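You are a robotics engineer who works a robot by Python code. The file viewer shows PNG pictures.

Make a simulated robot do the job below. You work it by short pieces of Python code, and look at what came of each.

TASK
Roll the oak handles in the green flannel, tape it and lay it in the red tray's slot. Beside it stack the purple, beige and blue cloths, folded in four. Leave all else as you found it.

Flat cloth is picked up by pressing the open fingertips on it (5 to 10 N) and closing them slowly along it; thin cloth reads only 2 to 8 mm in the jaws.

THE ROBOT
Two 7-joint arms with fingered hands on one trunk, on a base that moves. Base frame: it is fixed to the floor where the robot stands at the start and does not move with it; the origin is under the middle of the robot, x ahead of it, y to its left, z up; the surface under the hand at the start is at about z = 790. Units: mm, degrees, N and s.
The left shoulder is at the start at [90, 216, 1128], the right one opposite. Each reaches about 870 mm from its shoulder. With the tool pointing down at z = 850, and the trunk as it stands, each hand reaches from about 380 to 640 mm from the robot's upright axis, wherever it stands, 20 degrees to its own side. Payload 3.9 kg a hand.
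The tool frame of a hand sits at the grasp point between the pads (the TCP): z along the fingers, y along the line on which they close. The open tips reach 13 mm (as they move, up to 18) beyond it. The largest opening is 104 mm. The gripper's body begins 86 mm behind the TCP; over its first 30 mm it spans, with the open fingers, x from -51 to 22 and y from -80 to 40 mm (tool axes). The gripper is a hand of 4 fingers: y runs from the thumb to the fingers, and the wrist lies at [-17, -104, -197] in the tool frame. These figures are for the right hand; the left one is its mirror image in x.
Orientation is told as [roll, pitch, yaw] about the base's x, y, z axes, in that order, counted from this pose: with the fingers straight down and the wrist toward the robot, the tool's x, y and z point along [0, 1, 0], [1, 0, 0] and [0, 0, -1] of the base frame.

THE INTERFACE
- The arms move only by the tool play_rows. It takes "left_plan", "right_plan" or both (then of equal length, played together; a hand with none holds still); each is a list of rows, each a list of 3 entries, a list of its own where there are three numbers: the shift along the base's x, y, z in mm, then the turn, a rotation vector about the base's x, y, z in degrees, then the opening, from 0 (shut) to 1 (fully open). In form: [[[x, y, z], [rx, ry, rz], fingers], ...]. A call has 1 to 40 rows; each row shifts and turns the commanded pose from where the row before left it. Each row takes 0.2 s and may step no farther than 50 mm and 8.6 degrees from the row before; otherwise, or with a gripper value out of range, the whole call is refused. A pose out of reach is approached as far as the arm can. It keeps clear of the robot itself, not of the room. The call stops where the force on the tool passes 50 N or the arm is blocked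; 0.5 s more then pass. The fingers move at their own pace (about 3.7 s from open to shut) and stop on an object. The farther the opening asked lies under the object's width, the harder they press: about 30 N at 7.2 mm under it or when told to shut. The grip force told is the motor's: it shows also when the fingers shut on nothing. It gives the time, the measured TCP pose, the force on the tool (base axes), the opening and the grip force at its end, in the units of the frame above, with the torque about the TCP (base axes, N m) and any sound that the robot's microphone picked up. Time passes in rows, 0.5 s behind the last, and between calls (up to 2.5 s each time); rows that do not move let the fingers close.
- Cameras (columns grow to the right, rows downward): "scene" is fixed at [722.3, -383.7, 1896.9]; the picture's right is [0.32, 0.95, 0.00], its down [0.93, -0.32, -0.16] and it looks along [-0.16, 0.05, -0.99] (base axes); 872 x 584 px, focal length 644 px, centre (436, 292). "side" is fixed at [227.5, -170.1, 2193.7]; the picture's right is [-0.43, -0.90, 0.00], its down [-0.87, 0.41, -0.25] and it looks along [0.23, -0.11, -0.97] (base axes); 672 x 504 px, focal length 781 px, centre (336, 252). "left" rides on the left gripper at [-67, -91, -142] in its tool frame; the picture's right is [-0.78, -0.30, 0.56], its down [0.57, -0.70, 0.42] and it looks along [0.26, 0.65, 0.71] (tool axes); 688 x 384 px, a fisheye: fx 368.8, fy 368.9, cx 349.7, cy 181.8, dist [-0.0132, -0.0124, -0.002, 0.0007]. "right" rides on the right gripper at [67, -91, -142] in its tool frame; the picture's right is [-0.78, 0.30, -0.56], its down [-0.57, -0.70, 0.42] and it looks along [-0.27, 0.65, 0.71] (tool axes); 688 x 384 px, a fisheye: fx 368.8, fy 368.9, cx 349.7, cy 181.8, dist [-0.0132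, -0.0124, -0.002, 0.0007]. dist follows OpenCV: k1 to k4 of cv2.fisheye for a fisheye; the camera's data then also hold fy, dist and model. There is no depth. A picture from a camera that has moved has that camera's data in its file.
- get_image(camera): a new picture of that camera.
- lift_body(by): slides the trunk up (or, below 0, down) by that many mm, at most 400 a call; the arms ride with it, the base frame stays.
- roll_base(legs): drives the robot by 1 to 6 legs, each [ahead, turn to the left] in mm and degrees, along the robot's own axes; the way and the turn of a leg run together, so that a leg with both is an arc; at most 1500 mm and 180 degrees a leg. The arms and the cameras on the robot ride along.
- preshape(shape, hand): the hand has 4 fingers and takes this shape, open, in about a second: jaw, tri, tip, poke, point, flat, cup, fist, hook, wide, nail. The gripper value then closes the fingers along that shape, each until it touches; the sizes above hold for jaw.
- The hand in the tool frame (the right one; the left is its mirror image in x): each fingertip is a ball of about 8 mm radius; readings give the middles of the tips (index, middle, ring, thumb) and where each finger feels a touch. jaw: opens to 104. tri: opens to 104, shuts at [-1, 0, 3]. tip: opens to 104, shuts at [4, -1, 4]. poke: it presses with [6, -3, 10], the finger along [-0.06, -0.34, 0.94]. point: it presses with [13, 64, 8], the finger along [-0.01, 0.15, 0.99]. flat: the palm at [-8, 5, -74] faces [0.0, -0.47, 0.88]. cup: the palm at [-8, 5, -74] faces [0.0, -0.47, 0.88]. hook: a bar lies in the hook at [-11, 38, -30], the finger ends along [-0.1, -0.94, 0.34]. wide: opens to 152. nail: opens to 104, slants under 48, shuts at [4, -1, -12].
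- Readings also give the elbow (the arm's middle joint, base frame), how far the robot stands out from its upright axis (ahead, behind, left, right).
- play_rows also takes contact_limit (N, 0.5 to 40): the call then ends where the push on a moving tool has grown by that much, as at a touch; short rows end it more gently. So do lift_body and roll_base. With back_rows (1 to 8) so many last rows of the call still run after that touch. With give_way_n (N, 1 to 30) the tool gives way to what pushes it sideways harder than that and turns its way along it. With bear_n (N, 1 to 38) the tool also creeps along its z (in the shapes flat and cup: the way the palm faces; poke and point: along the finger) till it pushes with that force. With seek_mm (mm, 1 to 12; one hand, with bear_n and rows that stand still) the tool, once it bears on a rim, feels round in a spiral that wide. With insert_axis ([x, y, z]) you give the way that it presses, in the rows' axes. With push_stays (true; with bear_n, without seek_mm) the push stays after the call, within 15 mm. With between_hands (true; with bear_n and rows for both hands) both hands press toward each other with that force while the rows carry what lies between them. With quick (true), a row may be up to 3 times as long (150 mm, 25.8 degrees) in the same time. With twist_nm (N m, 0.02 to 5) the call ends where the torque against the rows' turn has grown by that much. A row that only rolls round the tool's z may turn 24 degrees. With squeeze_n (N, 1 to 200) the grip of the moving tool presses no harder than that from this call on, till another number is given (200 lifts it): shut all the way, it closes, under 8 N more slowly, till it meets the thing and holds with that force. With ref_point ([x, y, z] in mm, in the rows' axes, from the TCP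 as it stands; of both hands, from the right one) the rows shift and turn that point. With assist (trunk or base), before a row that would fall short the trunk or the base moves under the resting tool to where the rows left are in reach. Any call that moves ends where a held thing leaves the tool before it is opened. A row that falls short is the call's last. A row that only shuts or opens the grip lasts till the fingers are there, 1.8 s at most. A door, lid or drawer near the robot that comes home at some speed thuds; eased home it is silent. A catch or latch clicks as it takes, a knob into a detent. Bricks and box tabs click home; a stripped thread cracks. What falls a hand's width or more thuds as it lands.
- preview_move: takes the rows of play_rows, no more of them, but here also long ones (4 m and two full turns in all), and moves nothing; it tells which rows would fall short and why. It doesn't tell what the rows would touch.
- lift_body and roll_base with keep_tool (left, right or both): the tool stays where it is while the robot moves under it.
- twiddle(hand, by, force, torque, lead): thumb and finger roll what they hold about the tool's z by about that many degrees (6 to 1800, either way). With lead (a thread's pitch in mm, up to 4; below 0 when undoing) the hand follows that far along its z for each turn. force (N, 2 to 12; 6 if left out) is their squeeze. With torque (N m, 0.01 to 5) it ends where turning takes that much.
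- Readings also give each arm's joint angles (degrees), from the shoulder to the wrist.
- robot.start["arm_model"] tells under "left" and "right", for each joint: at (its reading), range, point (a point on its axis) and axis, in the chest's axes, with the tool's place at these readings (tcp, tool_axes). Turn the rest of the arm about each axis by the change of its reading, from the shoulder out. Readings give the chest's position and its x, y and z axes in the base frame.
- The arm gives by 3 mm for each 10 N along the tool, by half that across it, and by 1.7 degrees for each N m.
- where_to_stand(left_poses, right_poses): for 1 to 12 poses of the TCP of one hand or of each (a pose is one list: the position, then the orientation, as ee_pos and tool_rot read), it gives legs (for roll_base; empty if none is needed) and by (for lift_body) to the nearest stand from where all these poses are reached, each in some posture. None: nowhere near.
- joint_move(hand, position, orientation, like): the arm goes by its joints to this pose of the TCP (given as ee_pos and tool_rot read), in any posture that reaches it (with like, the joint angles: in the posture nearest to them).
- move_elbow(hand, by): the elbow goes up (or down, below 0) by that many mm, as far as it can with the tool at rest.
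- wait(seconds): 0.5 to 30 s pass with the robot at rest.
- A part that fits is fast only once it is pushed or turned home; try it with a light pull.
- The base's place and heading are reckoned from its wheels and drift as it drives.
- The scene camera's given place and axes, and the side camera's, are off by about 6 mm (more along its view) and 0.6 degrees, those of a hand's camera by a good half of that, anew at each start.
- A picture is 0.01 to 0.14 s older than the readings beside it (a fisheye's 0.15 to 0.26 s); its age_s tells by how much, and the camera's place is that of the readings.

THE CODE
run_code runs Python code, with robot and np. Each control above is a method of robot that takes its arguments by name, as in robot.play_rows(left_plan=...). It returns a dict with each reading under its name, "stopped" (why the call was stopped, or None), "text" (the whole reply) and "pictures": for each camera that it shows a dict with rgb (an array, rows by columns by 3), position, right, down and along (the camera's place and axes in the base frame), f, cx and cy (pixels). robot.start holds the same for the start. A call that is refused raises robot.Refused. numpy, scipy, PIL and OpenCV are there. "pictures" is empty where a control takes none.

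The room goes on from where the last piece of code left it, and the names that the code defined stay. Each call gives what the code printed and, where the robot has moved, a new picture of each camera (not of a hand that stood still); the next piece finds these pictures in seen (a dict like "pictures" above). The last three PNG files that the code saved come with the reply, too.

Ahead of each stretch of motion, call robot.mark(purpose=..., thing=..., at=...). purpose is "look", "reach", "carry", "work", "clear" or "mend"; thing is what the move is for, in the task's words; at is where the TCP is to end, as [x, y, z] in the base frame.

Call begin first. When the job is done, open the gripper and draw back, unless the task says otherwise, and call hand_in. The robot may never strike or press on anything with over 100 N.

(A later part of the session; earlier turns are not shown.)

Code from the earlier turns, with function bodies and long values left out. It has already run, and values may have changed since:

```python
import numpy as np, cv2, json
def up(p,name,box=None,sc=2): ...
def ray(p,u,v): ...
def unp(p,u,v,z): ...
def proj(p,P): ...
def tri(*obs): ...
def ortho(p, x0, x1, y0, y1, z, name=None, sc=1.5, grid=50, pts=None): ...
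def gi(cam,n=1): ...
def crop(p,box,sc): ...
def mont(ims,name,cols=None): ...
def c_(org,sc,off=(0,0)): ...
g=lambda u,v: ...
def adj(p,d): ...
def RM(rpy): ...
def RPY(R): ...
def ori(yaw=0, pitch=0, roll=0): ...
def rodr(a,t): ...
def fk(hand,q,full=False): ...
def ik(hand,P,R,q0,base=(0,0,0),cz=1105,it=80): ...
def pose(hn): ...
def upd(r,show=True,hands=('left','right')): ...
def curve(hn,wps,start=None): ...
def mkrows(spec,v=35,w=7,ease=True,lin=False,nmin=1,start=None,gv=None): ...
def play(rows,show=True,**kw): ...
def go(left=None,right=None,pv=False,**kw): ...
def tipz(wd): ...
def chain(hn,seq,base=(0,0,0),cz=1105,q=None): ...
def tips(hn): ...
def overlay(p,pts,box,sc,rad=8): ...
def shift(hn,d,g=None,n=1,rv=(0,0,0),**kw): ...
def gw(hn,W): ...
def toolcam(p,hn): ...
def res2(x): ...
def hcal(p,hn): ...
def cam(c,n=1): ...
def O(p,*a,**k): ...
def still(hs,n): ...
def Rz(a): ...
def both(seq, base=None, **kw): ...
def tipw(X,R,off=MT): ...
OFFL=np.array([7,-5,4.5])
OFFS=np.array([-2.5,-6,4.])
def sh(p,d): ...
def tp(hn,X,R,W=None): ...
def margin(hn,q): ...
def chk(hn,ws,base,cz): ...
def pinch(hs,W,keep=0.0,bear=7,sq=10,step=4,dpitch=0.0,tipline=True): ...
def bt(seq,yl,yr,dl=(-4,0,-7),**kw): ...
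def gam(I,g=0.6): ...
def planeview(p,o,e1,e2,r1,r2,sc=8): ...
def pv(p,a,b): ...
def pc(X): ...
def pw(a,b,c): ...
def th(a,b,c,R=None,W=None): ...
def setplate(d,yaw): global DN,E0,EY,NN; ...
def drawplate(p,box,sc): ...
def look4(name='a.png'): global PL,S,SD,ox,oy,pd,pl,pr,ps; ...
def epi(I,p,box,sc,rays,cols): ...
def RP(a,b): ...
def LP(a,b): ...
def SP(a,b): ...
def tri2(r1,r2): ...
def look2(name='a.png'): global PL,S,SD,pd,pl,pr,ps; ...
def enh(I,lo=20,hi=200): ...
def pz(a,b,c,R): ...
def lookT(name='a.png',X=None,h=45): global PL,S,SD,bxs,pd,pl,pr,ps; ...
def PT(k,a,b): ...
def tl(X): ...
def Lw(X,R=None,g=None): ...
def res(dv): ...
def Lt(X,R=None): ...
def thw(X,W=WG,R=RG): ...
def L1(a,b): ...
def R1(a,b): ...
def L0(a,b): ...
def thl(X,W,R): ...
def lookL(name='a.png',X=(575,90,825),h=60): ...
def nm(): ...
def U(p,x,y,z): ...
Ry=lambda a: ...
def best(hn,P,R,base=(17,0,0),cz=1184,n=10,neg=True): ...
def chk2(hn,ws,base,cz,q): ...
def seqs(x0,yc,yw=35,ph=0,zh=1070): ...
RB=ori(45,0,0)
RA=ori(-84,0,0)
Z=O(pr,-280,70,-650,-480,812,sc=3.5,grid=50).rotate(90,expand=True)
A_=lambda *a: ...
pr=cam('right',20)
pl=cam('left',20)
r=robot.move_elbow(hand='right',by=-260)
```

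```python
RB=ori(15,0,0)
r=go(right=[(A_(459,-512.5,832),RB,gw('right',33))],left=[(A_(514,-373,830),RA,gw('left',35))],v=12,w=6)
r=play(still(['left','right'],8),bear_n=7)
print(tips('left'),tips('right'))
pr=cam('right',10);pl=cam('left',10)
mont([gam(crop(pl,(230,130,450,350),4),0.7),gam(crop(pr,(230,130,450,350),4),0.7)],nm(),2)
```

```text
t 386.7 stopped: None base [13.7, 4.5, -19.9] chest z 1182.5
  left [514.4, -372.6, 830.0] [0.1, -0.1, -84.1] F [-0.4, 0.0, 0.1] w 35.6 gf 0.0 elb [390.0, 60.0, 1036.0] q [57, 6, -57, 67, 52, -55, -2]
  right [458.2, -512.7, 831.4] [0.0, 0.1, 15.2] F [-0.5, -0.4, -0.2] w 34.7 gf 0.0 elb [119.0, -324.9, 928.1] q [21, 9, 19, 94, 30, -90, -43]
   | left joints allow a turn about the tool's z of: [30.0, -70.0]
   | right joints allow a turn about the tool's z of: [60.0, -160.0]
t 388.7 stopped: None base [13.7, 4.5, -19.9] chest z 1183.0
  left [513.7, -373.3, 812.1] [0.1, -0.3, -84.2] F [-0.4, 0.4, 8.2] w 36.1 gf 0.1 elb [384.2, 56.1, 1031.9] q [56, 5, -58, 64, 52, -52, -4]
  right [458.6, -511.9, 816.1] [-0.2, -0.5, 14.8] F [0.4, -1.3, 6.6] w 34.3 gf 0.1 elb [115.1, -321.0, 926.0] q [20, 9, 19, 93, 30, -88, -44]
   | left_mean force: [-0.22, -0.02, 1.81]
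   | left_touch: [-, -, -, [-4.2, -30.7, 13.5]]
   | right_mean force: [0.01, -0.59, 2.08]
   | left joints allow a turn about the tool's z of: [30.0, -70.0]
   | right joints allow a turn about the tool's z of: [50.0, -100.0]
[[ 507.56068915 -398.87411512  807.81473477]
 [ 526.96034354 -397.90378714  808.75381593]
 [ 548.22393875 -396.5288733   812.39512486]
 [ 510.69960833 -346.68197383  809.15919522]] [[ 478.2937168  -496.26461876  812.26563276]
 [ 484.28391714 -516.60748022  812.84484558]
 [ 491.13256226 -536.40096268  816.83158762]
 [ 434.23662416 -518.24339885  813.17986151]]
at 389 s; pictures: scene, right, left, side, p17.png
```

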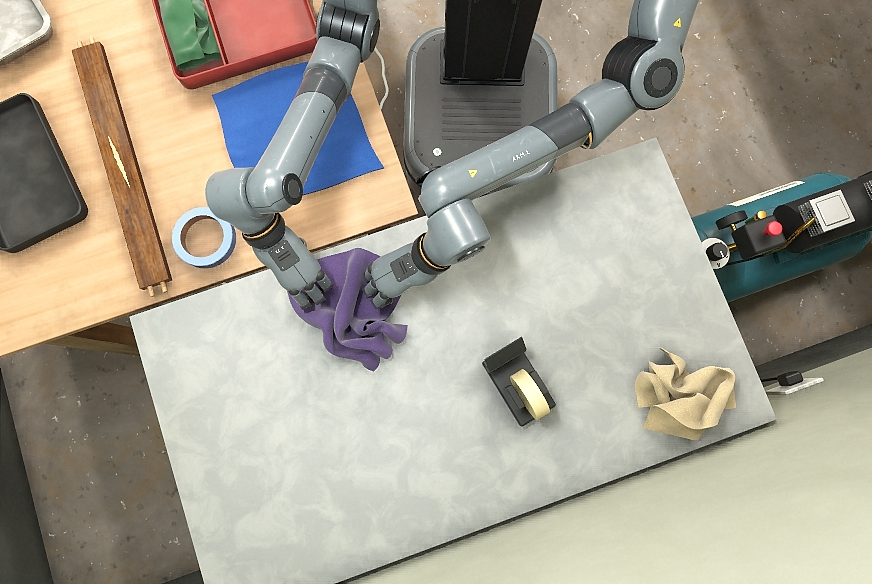

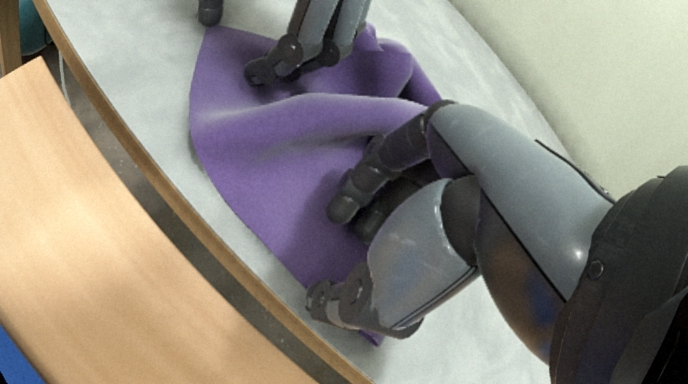

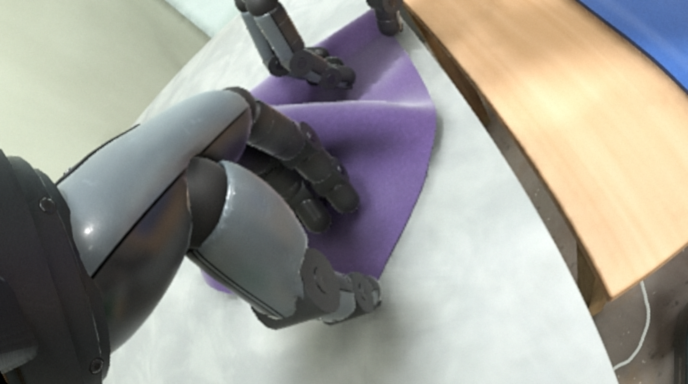

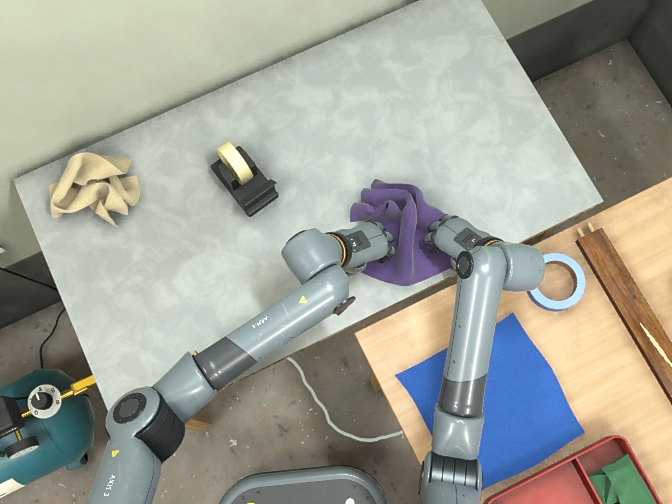

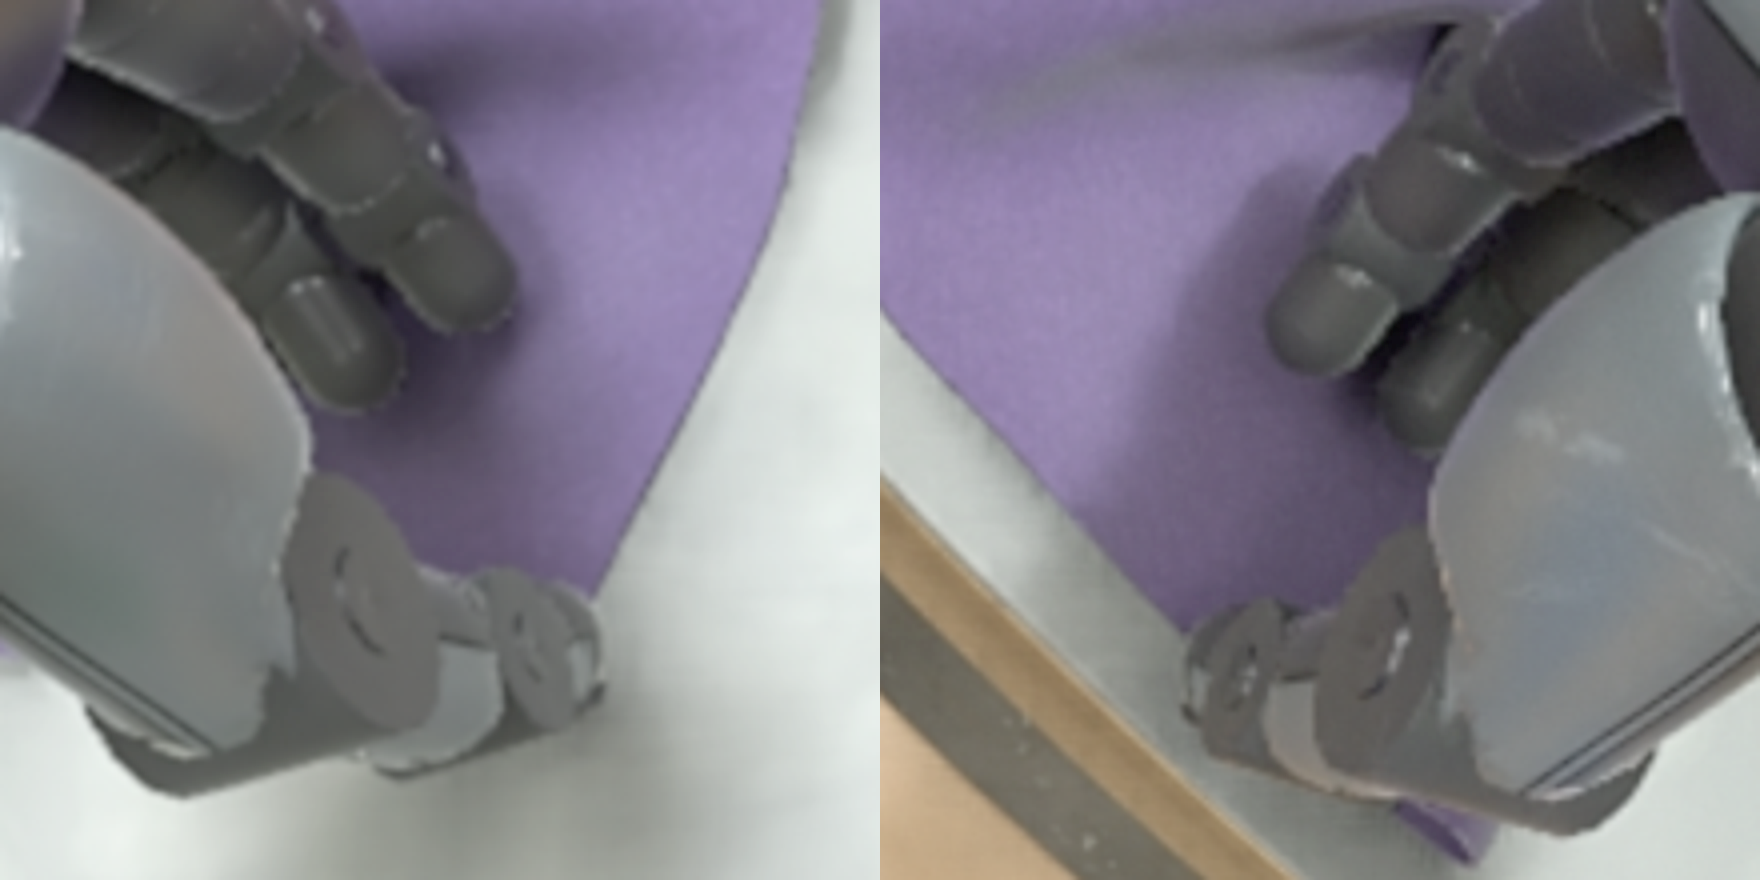

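```python
r=pinch(['left','right'],35,keep=0.9,sq=22,bear=6,tipline=False)
print(tips('left'),tips('right'))
pr=cam('right',10);pl=cam('left',10)
mont([gam(crop(pl,(230,130,450,350),4),0.7),gam(crop(pr,(230,130,450,350),4),0.7)],nm(),2)
```

```text
t 391.4 stopped: None base [13.7, 4.5, -19.9] chest z 1182.8
  left [514.9, -387.3, 811.5] [0.0, -0.5, -84.2] F [-0.6, 1.3, 7.0] w 6.4 gf 22.0 elb [379.2, 38.8, 1039.0] q [58, 2, -58, 58, 54, -51, -6]
  right [471.5, -507.9, 815.6] [-0.1, -0.3, 14.8] F [-1.4, -0.3, 5.1] w 4.6 gf 21.7 elb [122.9, -322.1, 929.1] q [22, 9, 18, 90, 29, -86, -43]
   | left_mean force: [-0.43, 1.44, 6.68]
   | right_mean force: [-1.73, -0.54, 6.25]
   | left joints allow a turn about the tool's z of: [20.0, -60.0]
   | right joints allow a turn about the tool's z of: [60.0, -90.0]
[[ 508.08401643 -398.37213964  808.49000135]
 [ 526.61572003 -394.77844388  808.77515482]
 [ 545.72028432 -389.89762449  811.64973744]
 [ 513.99190248 -385.28677859  810.88169712]] [[ 477.33633294 -498.60639982  812.42884667]
 [ 481.68453402 -517.00734423  811.7592256 ]
 [ 483.22204615 -535.83176506  815.97434561]
 [ 468.95690882 -508.05529849  815.28604201]]
at 392 s; pictures: scene, right, left, side, p18.png
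```

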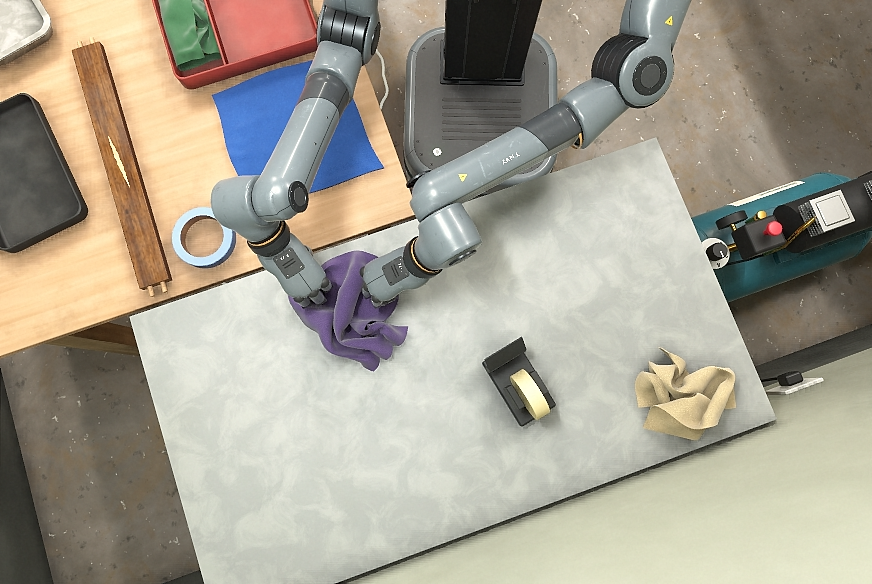

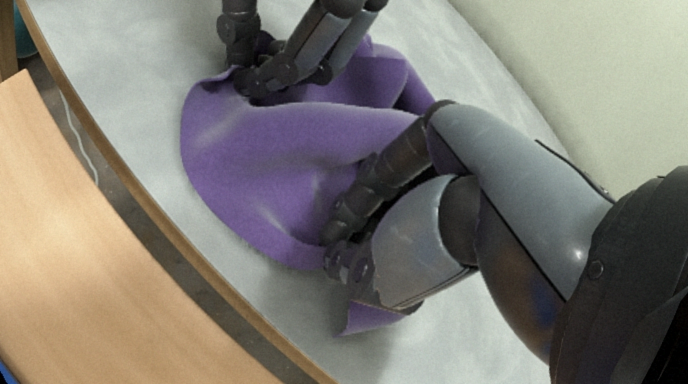

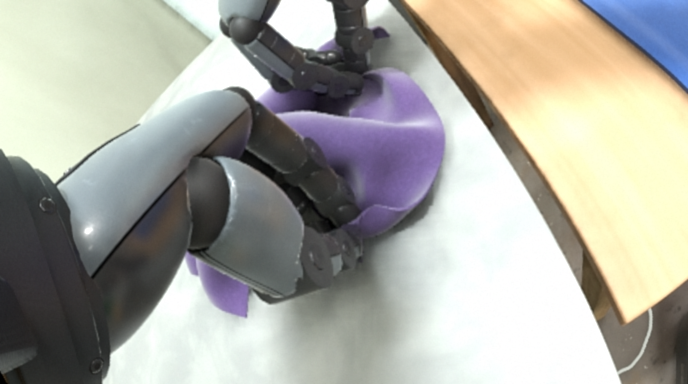

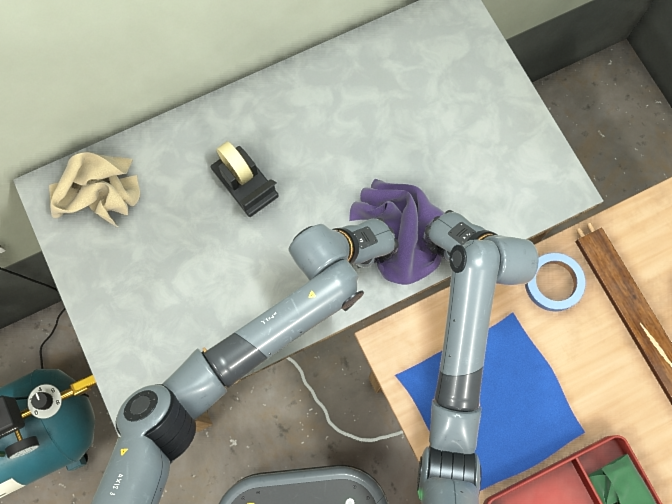

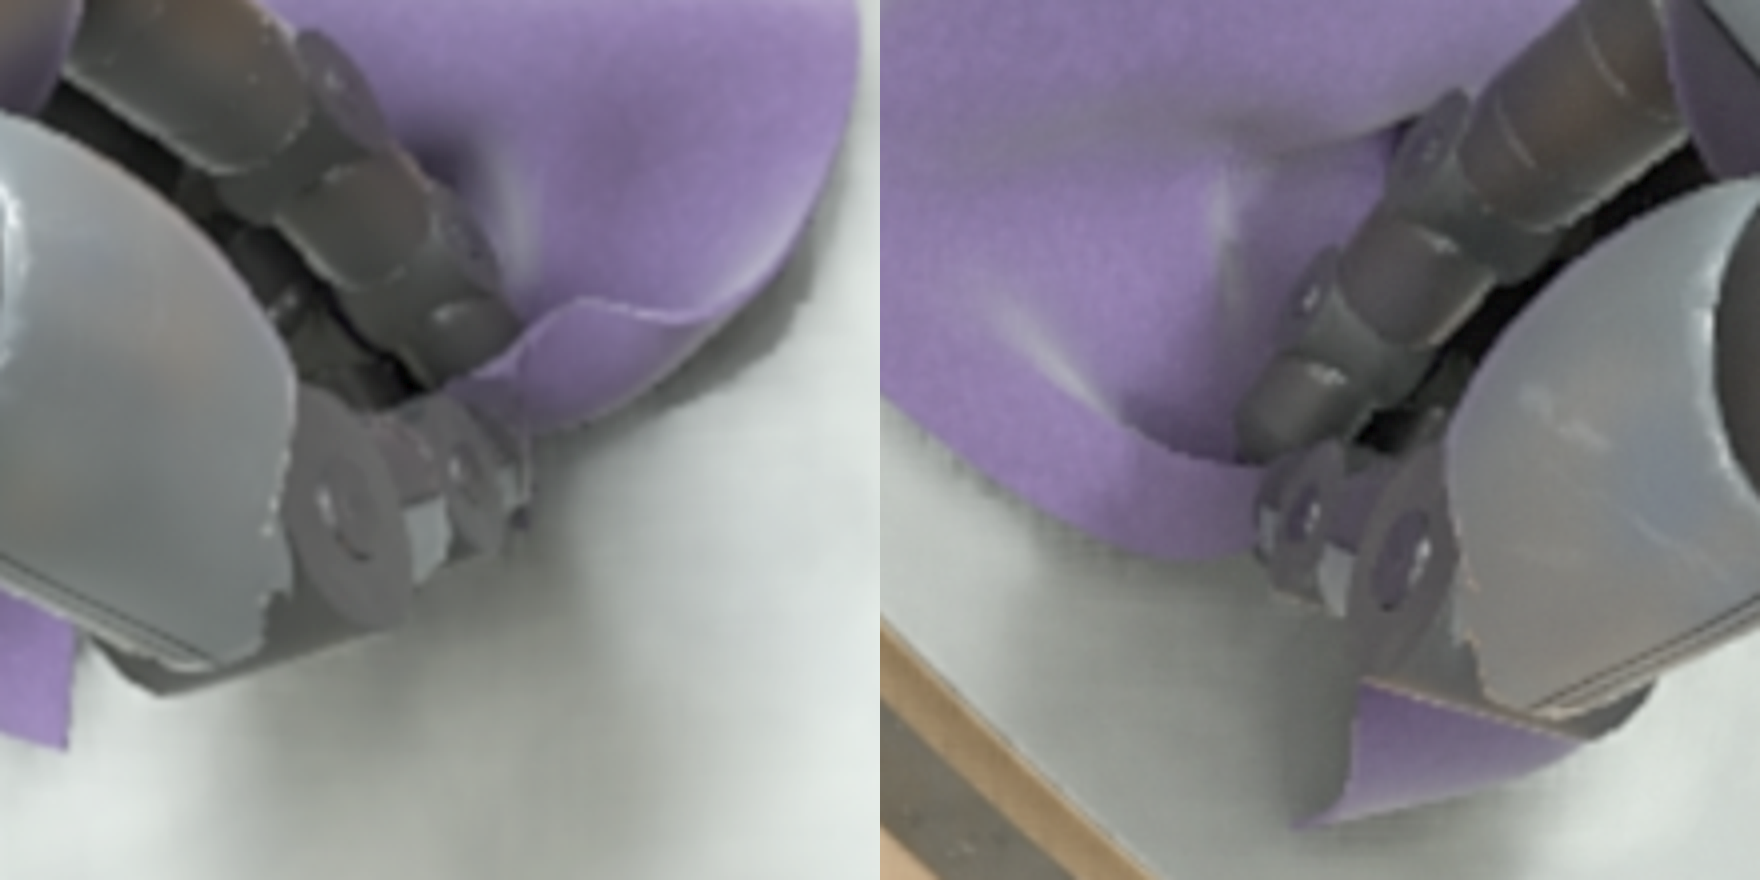

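```python
robot.mark(purpose="work",thing="purple cloth, lifted to unfold",at=[535,-440,1070])
L=[(A_(517,-383,826),RA,0.0),(A_(530,-345,900),ori(-72,0,0),0.0),(A_(545,-262,1066),ori(-55,0,0),0.0)]
R_=[(A_(474,-509,830),RB,0.0),(A_(497,-508,904),ori(10,0,0),0.0),(A_(540,-440,1070),ori(8,0,0),0.0)]
go(left=L,right=R_,v=[6,20,28],w=5,pv=True)
r=go(left=L,right=R_,v=[6,20,28],w=5,squeeze_n=22)
pr=cam('right',10);pl=cam('left',10)
mont([gam(crop(pl,(0,0,688,384),1.4),0.8),gam(crop(pr,(0,0,688,384),1.4),0.8)],nm(),2)
```

```text
15 rows: every row is in reach
left fingertips at the last pose, as now bent (base frame): [[546.0, -275.0, 1058.0], [560.0, -262.0, 1059.0], [574.0, -249.0, 1062.0], [544.0, -259.0, 1062.0]]
right fingertips at the last pose, as now bent (base frame): [[548.0, -432.0, 1063.0], [550.0, -450.0, 1063.0], [550.0, -469.0, 1066.0], [538.0, -441.0, 1066.0]]
t 395.1 stopped: None base [13.7, 4.5, -19.9] chest z 1182.8
  left [545.6, -262.2, 1063.4] [-0.2, 0.2, -54.3] F [-0.2, -3.9, -0.4] w 3.9 gf 22.1 elb [440.0, 130.0, 1083.9] q [62, 24, -41, 102, 45, -89, 35]
  right [540.8, -439.0, 1067.5] [0.4, 0.1, 8.3] F [-0.4, 3.2, -0.2] w 4.1 gf 22.1 elb [225.0, -351.2, 1016.1] q [47, 13, 10, 97, 26, -108, -13]
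   | left joints allow a turn about the tool's z of: [110.0, -100.0]
   | right joints allow a turn about the tool's z of: [90.0, -90.0]
at 396 s; pictures: scene, right, left, side, p19.png
```

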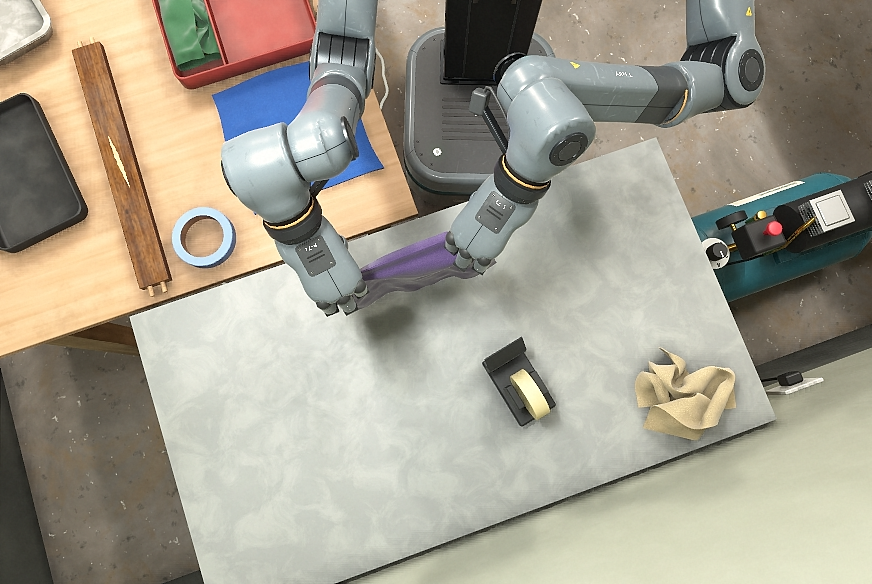

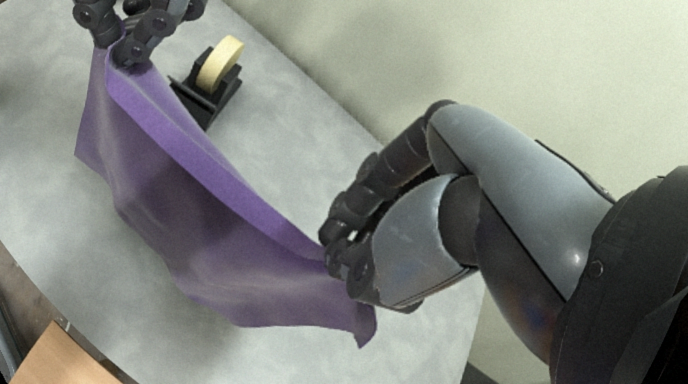

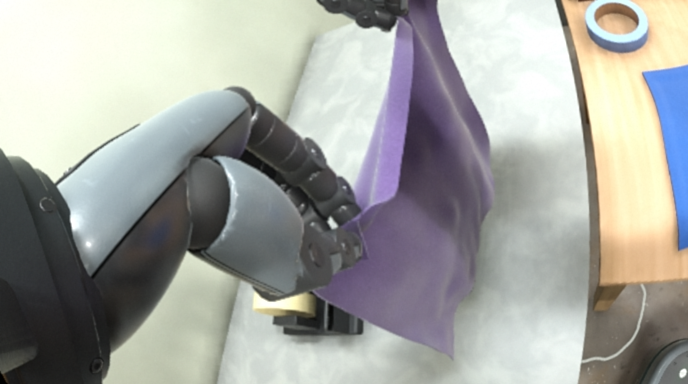

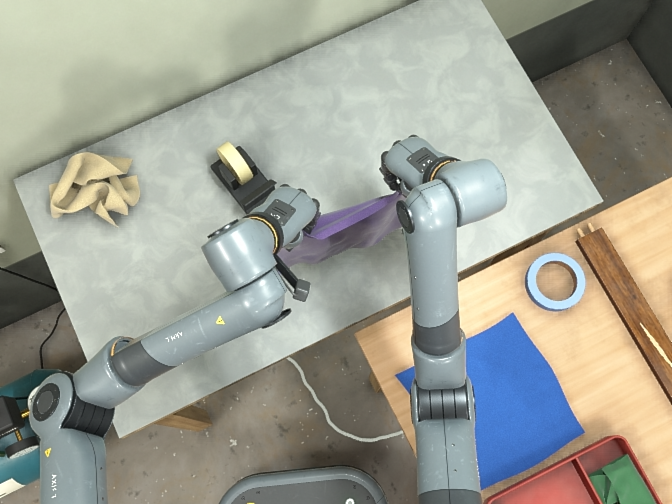

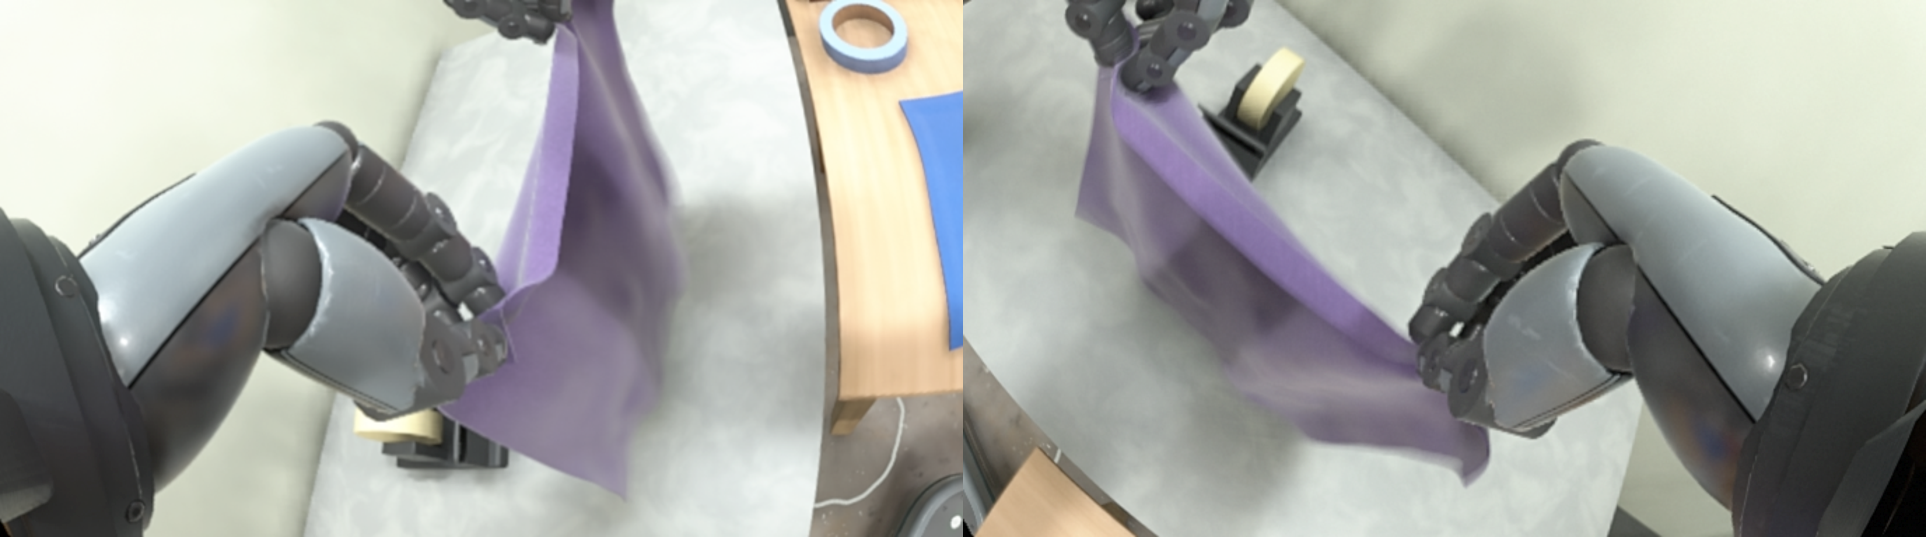

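```python
pr=cam('right',3);pl=cam('left',3);S=sh(cam('scene',3),OFFS);SD=sh(cam('side',3),OFFS)
mont([gam(crop(pl,(280,0,560,384),2.4),0.8),gam(crop(pr,(40,0,420,384),2.4),0.8)],nm(),2)
mont([gam(crop(S,(300,200,520,330),4),0.8),gam(crop(SD,(260,160,440,290),4),0.8)],nm(),2)
```

```text
at 399 s; pictures: p20.png, p21.png
```

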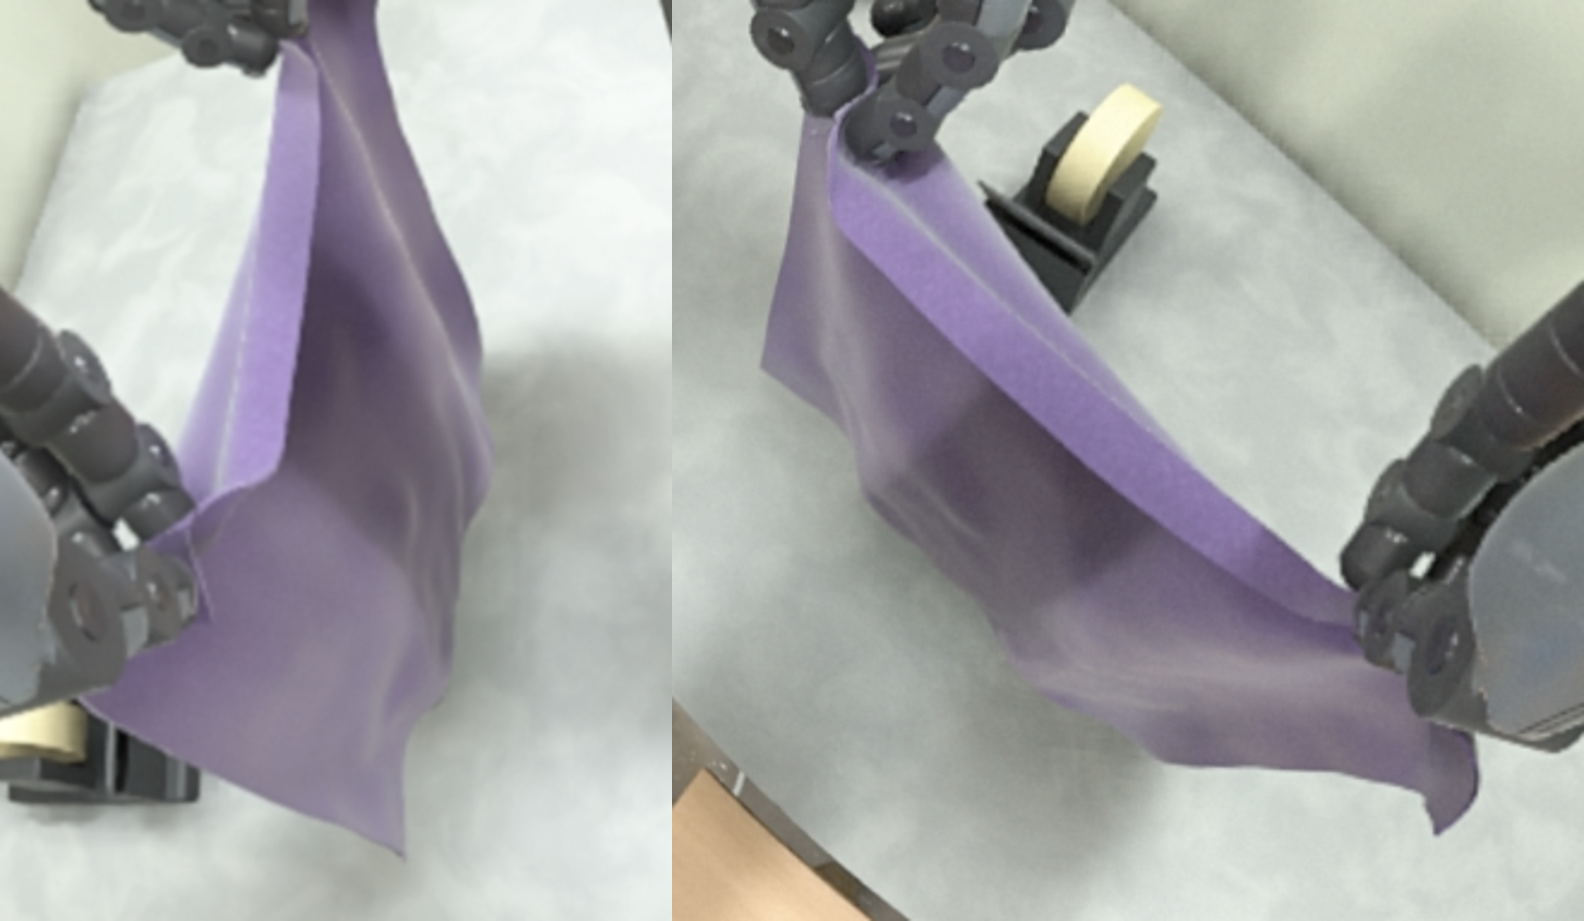

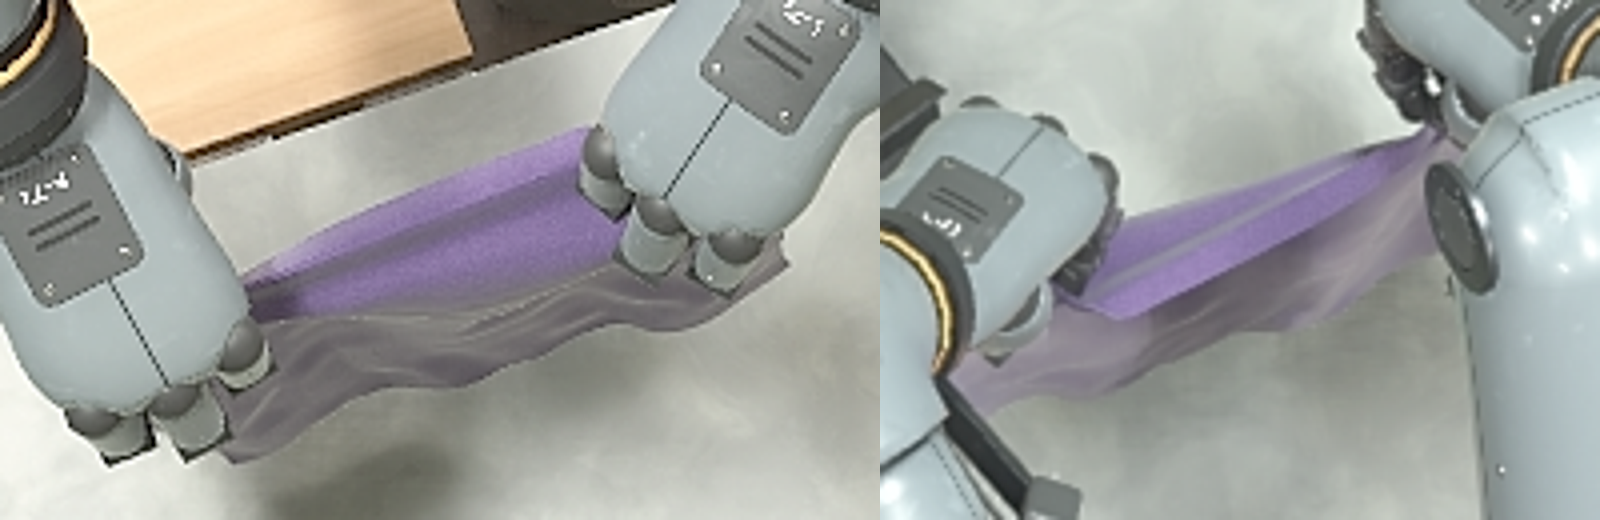

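```python
PL=sh(pl,OFFL)
print('C',tri((PL,448,357.5),(pr,77.5,153)),tri((PL,448,357.5),(S,300+790/4,200+262/4)))
print('D',tri((pr,358.8,348),(S,300+235/4,200+462/4)))
for z in (820,850,900,1000,1040): print(z,unp(pr,358.8,348,z))
```

```text
C (array([ 555.9, -214.7,  859.9]), [5.3, 5.3]) (array([ 558. , -213.8,  871. ]), [0.9, 0.9])
D (array([ 557.2, -474.9,  997.5]), [39.8, 39.8])
820 [ 609.67910464 -607.00827256  820.        ]
850 [ 596.92215804 -590.30812522  850.        ]
900 [ 575.66058038 -562.47454633  900.        ]
1000 [ 533.13742505 -506.80738854 1000.        ]
1040 [ 516.12816291 -484.54052542 1040.        ]
at 399 s; pictures: none, as the robot has not moved
```

```python
print('D',tri((pr,245.4,317.5),(S,300+235/4,200+462/4)))
SEP=173
def both(x,yc,z,yl=-55,yr=8,p=0,g=0.0,sep=None,pl_=None):
    s=SEP if sep is None else sep
    return (A_(x+5,yc+s/2,z-4),ori(yl,p if pl_ is None else pl_,0),g),(A_(x,yc-s/2,z),ori(yr,p,0),g)
W=[both(550,-200,1062),both(548,-35,1050)]
go(left=[w[0] for w in W],right=[w[1] for w in W],v=30,w=5,pv=True)
W2=W+[both(590,-35,985,p=-5),both(680,-35,900,p=-10),both(600,-35,880,p=-20),both(545,-35,830,p=-30)]
go(left=[w[0] for w in W2],right=[w[1] for w in W2],v=30,w=5,pv=True)
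```

```text
D (array([ 556.2, -459.9,  825. ]), [3.9, 3.9])
13 rows: every row is in reach
left fingertips at the last pose, as now bent (base frame): [[554.0, 38.0, 1041.0], [568.0, 51.0, 1042.0], [581.0, 66.0, 1045.0], [552.0, 54.0, 1045.0]]
right fingertips at the last pose, as now bent (base frame): [[555.0, -115.0, 1046.0], [557.0, -132.0, 1046.0], [557.0, -152.0, 1049.0], [546.0, -123.0, 1049.0]]
25 rows: every row is in reach
left fingertips at the last pose, as now bent (base frame): [[551.0, 38.0, 827.0], [565.0, 51.0, 826.0], [577.0, 67.0, 827.0], [549.0, 54.0, 824.0]]
right fingertips at the last pose, as now bent (base frame): [[552.0, -114.0, 830.0], [555.0, -132.0, 830.0], [553.0, -152.0, 832.0], [543.0, -123.0, 828.0]]
at 399 s; pictures: scene, side
```

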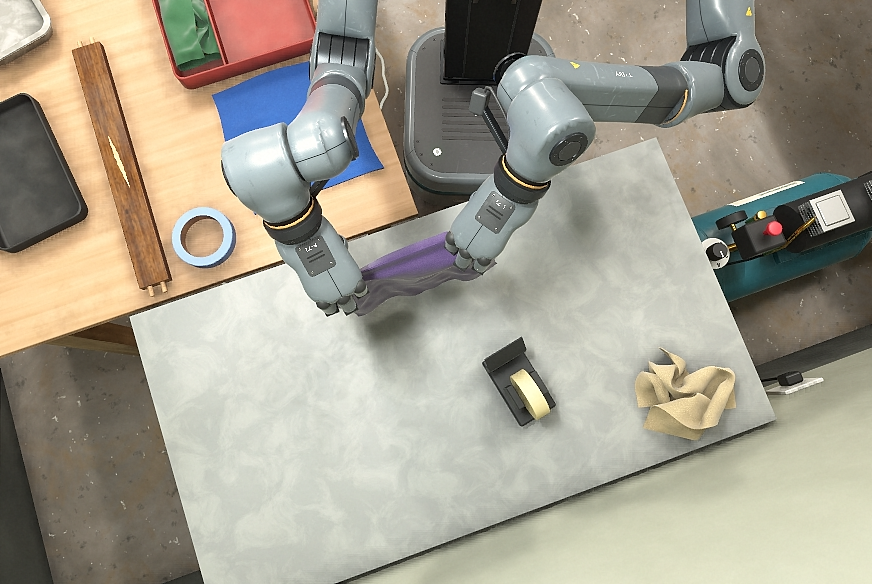

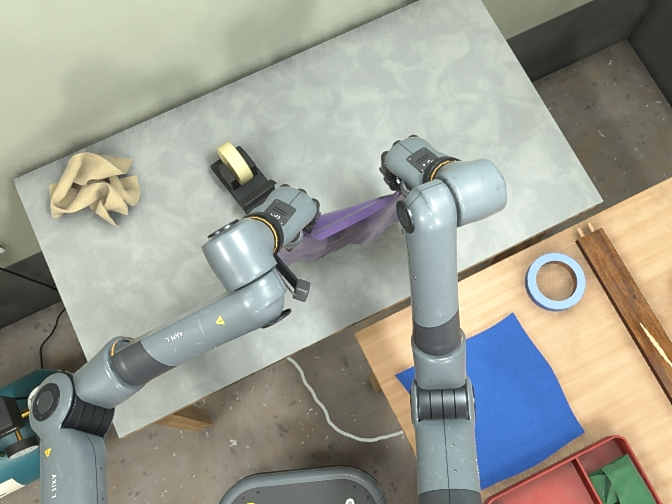

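```python
robot.mark(purpose="work",thing="purple cloth, first fold",at=[545,-112,830])
def both2(x,yc,z,dl=(0,0,-24),yl=-55,yr=8,p=0,g=0.0,sep=172):
    dl=np.array(dl,float);s=np.sqrt(sep**2-dl[0]**2-dl[2]**2)
    return (A_(x+5,yc+s/2,z-4)+dl,ori(yl,p,0),g),(A_(x,yc-s/2,z),ori(yr,p,0),g)
W=[both2(542,-220,1075),both2(540,-60,1072),both2(542,-28,1062),both2(562,-25,1036),both2(620,-25,988,dl=(-6,0,-22),p=-5),both2(685,-25,925,dl=(-8,0,-20),p=-8)]
r=go(left=[w[0] for w in W],right=[w[1] for w in W],v=[25,25,14,14,18,18],w=5,squeeze_n=22)
pr=cam('right',4);pl=cam('left',4);S=sh(cam('scene',4),OFFS);SD=sh(cam('side',4),OFFS);PL=sh(pl,OFFL)
mont([O(p_,480,760,-200,150,806,sc=2.6,grid=25) for p_ in (PL,pr,S,SD)],nm(),2)
```

```text
t 405.6 stopped: None base [13.7, 4.5, -19.9] chest z 1182.3
  left [683.1, 61.3, 900.0] [0.0, -7.6, -55.3] F [-0.3, -0.6, 0.0] w 3.7 gf 21.3 elb [322.0, 337.1, 994.1] q [15, 45, -7, 106, 60, -66, -14]
  right [684.7, -111.7, 923.4] [-0.2, -7.9, 7.9] F [-0.2, 0.2, -0.3] w 4.1 gf 21.8 elb [258.9, -316.8, 1041.0] q [57, 12, -53, 77, 26, -63, 40]
   | left joints allow a turn about the tool's z of: [170.0, -90.0]
   | right joints allow a turn about the tool's z of: [70.0, -70.0]
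at 406 s; pictures: scene, right, left, side, p22.png
```

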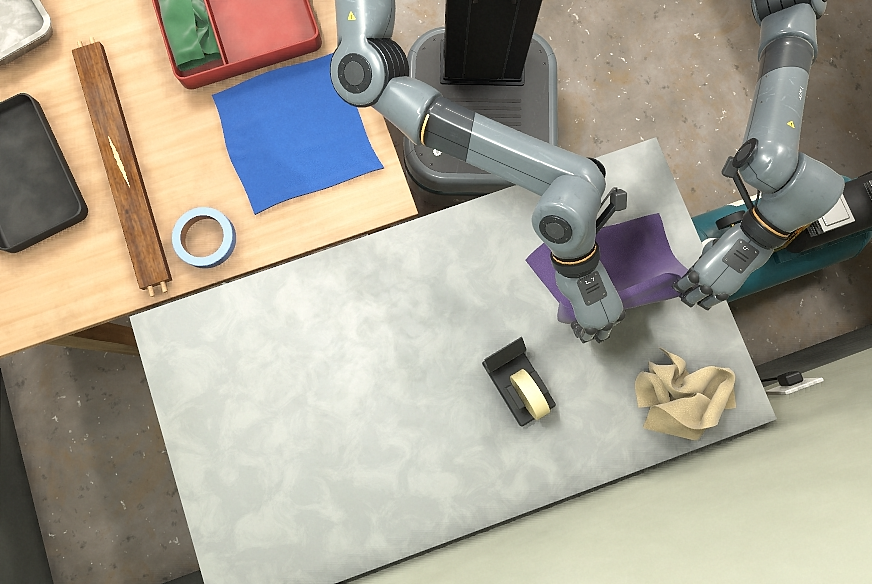

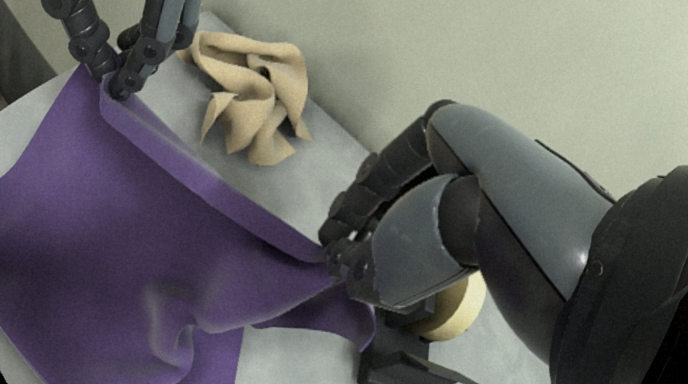

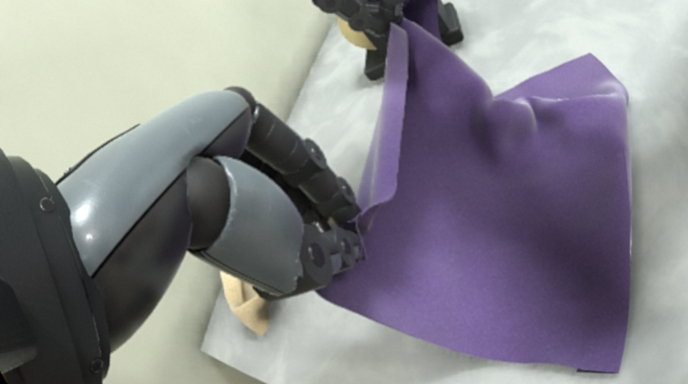

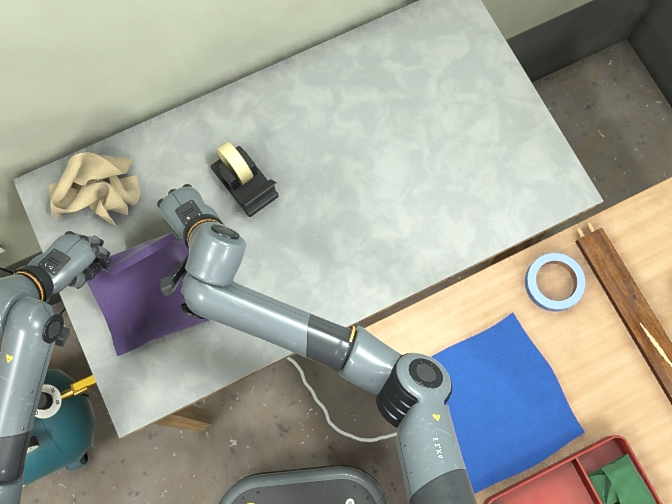

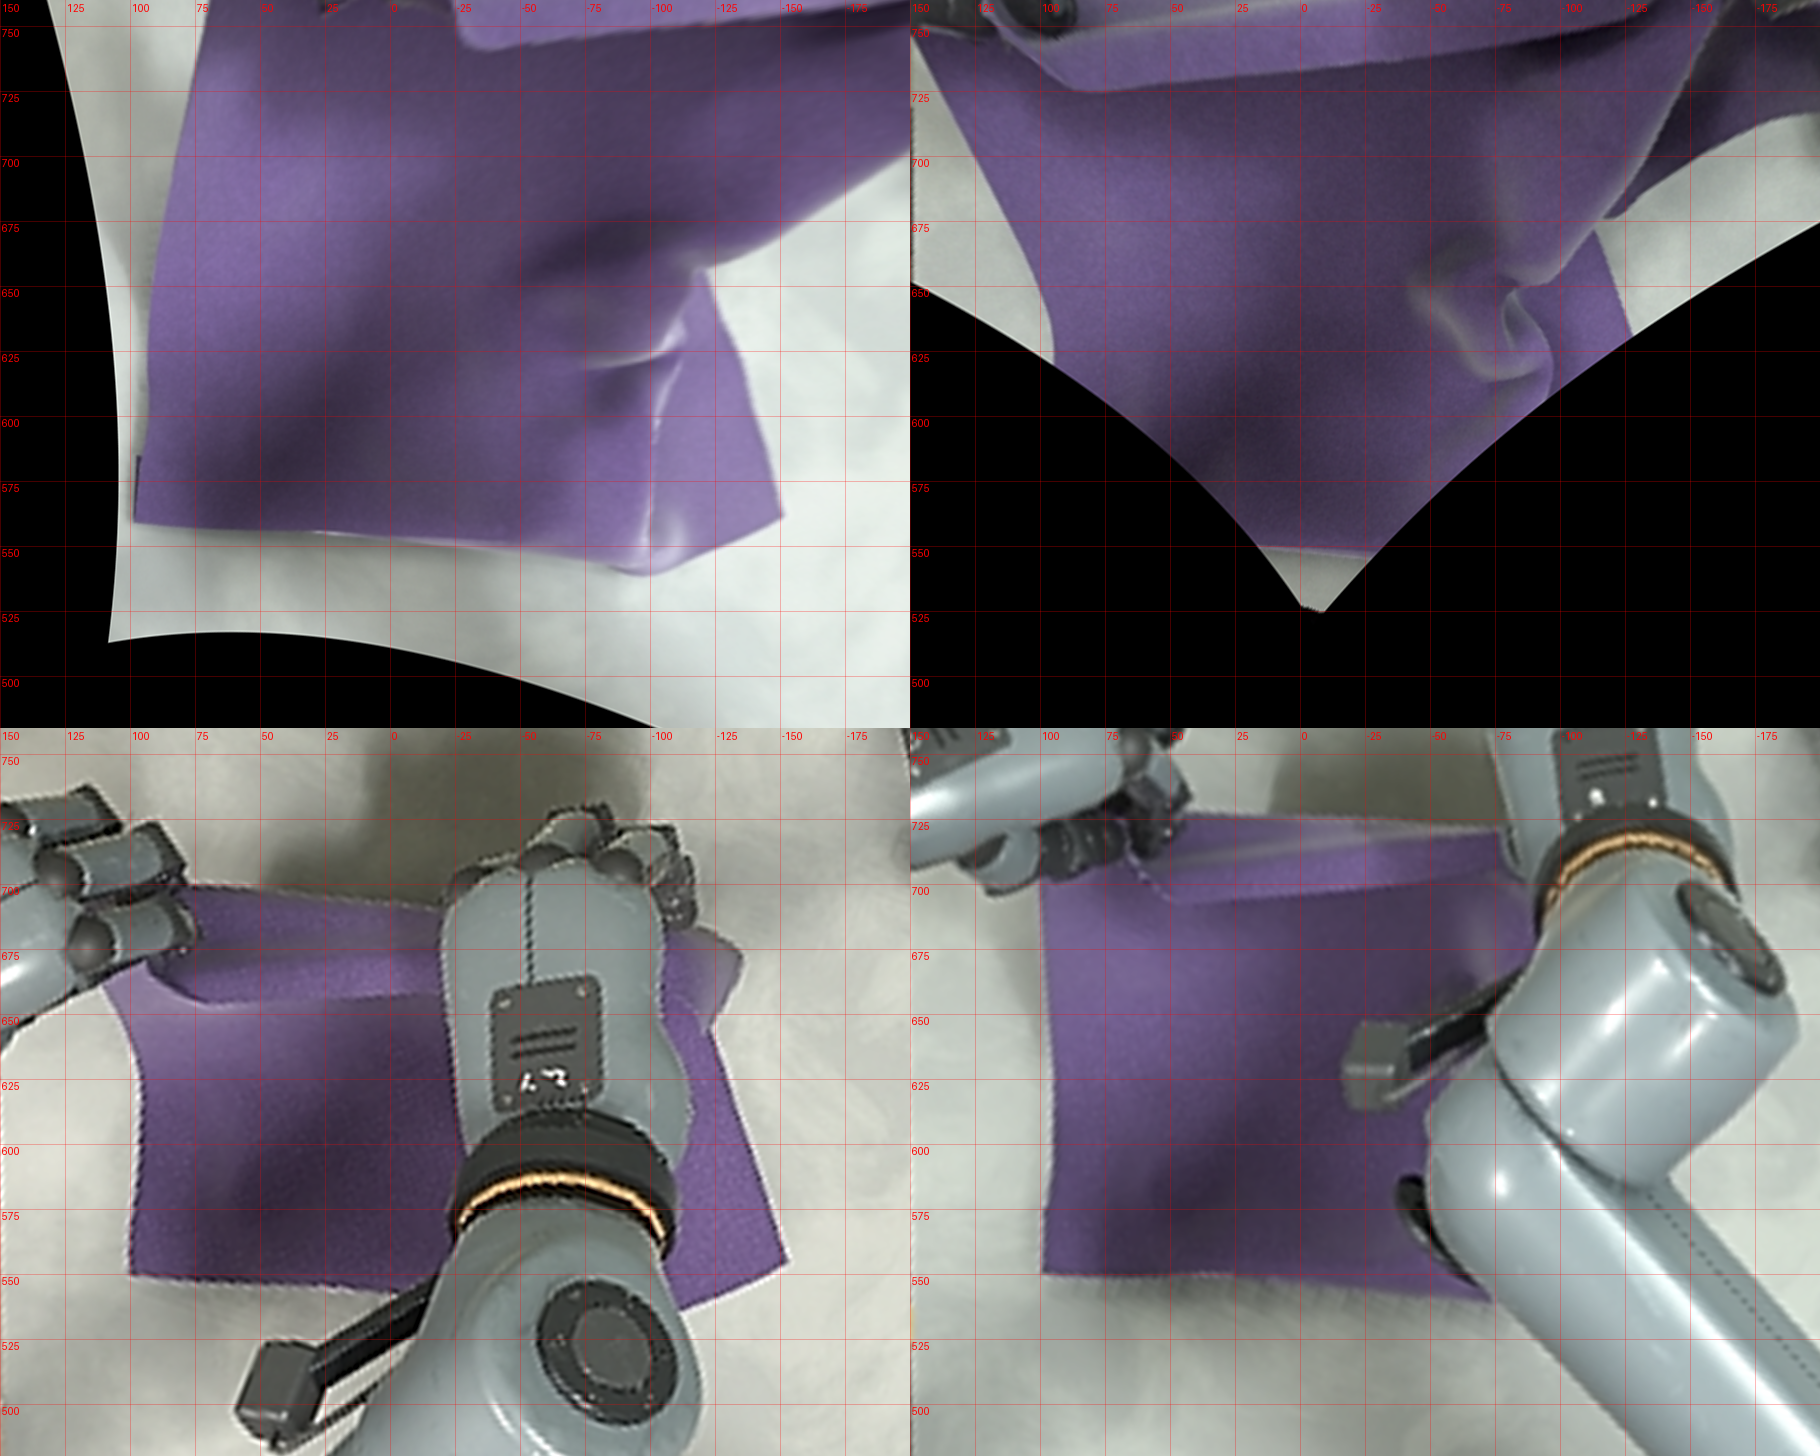

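```python
robot.mark(purpose="mend",thing="purple cloth, tucked edge",at=[700,-100,1070])
W=[both2(705,-20,985,dl=(-4,0,-18),p=-8),both2(705,-12,1068,dl=(0,0,-16),p=-8)]
go(left=[w[0] for w in W],right=[w[1] for w in W],v=18,w=5,pv=True)
r=go(left=[w[0] for w in W],right=[w[1] for w in W],v=18,w=5,squeeze_n=22)
pr=cam('right',3);pl=cam('left',3);S=sh(cam('scene',4),OFFS);SD=sh(cam('side',4),OFFS);PL=sh(pl,OFFL)
mont([gam(crop(pl,(280,0,560,384),2.4),0.8),gam(crop(pr,(0,0,420,384),2.4),0.8)],nm(),2)
mont([gam(crop(S,(540,240,760,400),4),0.8),gam(crop(SD,(40,170,240,330),4),0.8)],nm(),2)
```

```text
10 rows: every row is in reach
left fingertips at the last pose, as now bent (base frame): [[710.0, 60.0, 1045.0], [724.0, 72.0, 1046.0], [736.0, 88.0, 1048.0], [708.0, 75.0, 1047.0]]
right fingertips at the last pose, as now bent (base frame): [[712.0, -89.0, 1067.0], [715.0, -107.0, 1067.0], [713.0, -126.0, 1069.0], [703.0, -97.0, 1068.0]]
t 408.0 stopped: None base [13.7, 4.5, -19.9] chest z 1183.6
  left [710.3, 73.0, 1047.7] [0.2, -8.0, -55.2] F [-0.4, -0.2, -0.5] w 3.7 gf 21.8 elb [378.0, 332.9, 1054.0] q [30, 52, -2, 104, 70, -80, -9]
  right [705.4, -97.6, 1068.1] [0.2, -8.0, 8.0] F [-0.2, -0.3, -0.4] w 4.1 gf 22.3 elb [299.2, -306.2, 1125.0] q [74, 12, -48, 74, 38, -72, 38]
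   | left joints allow a turn about the tool's z of: [160.0, -100.0]
   | right joints allow a turn about the tool's z of: [70.0, -60.0]
at 408 s; pictures: scene, right, left, side, p23.png, p24.png
```

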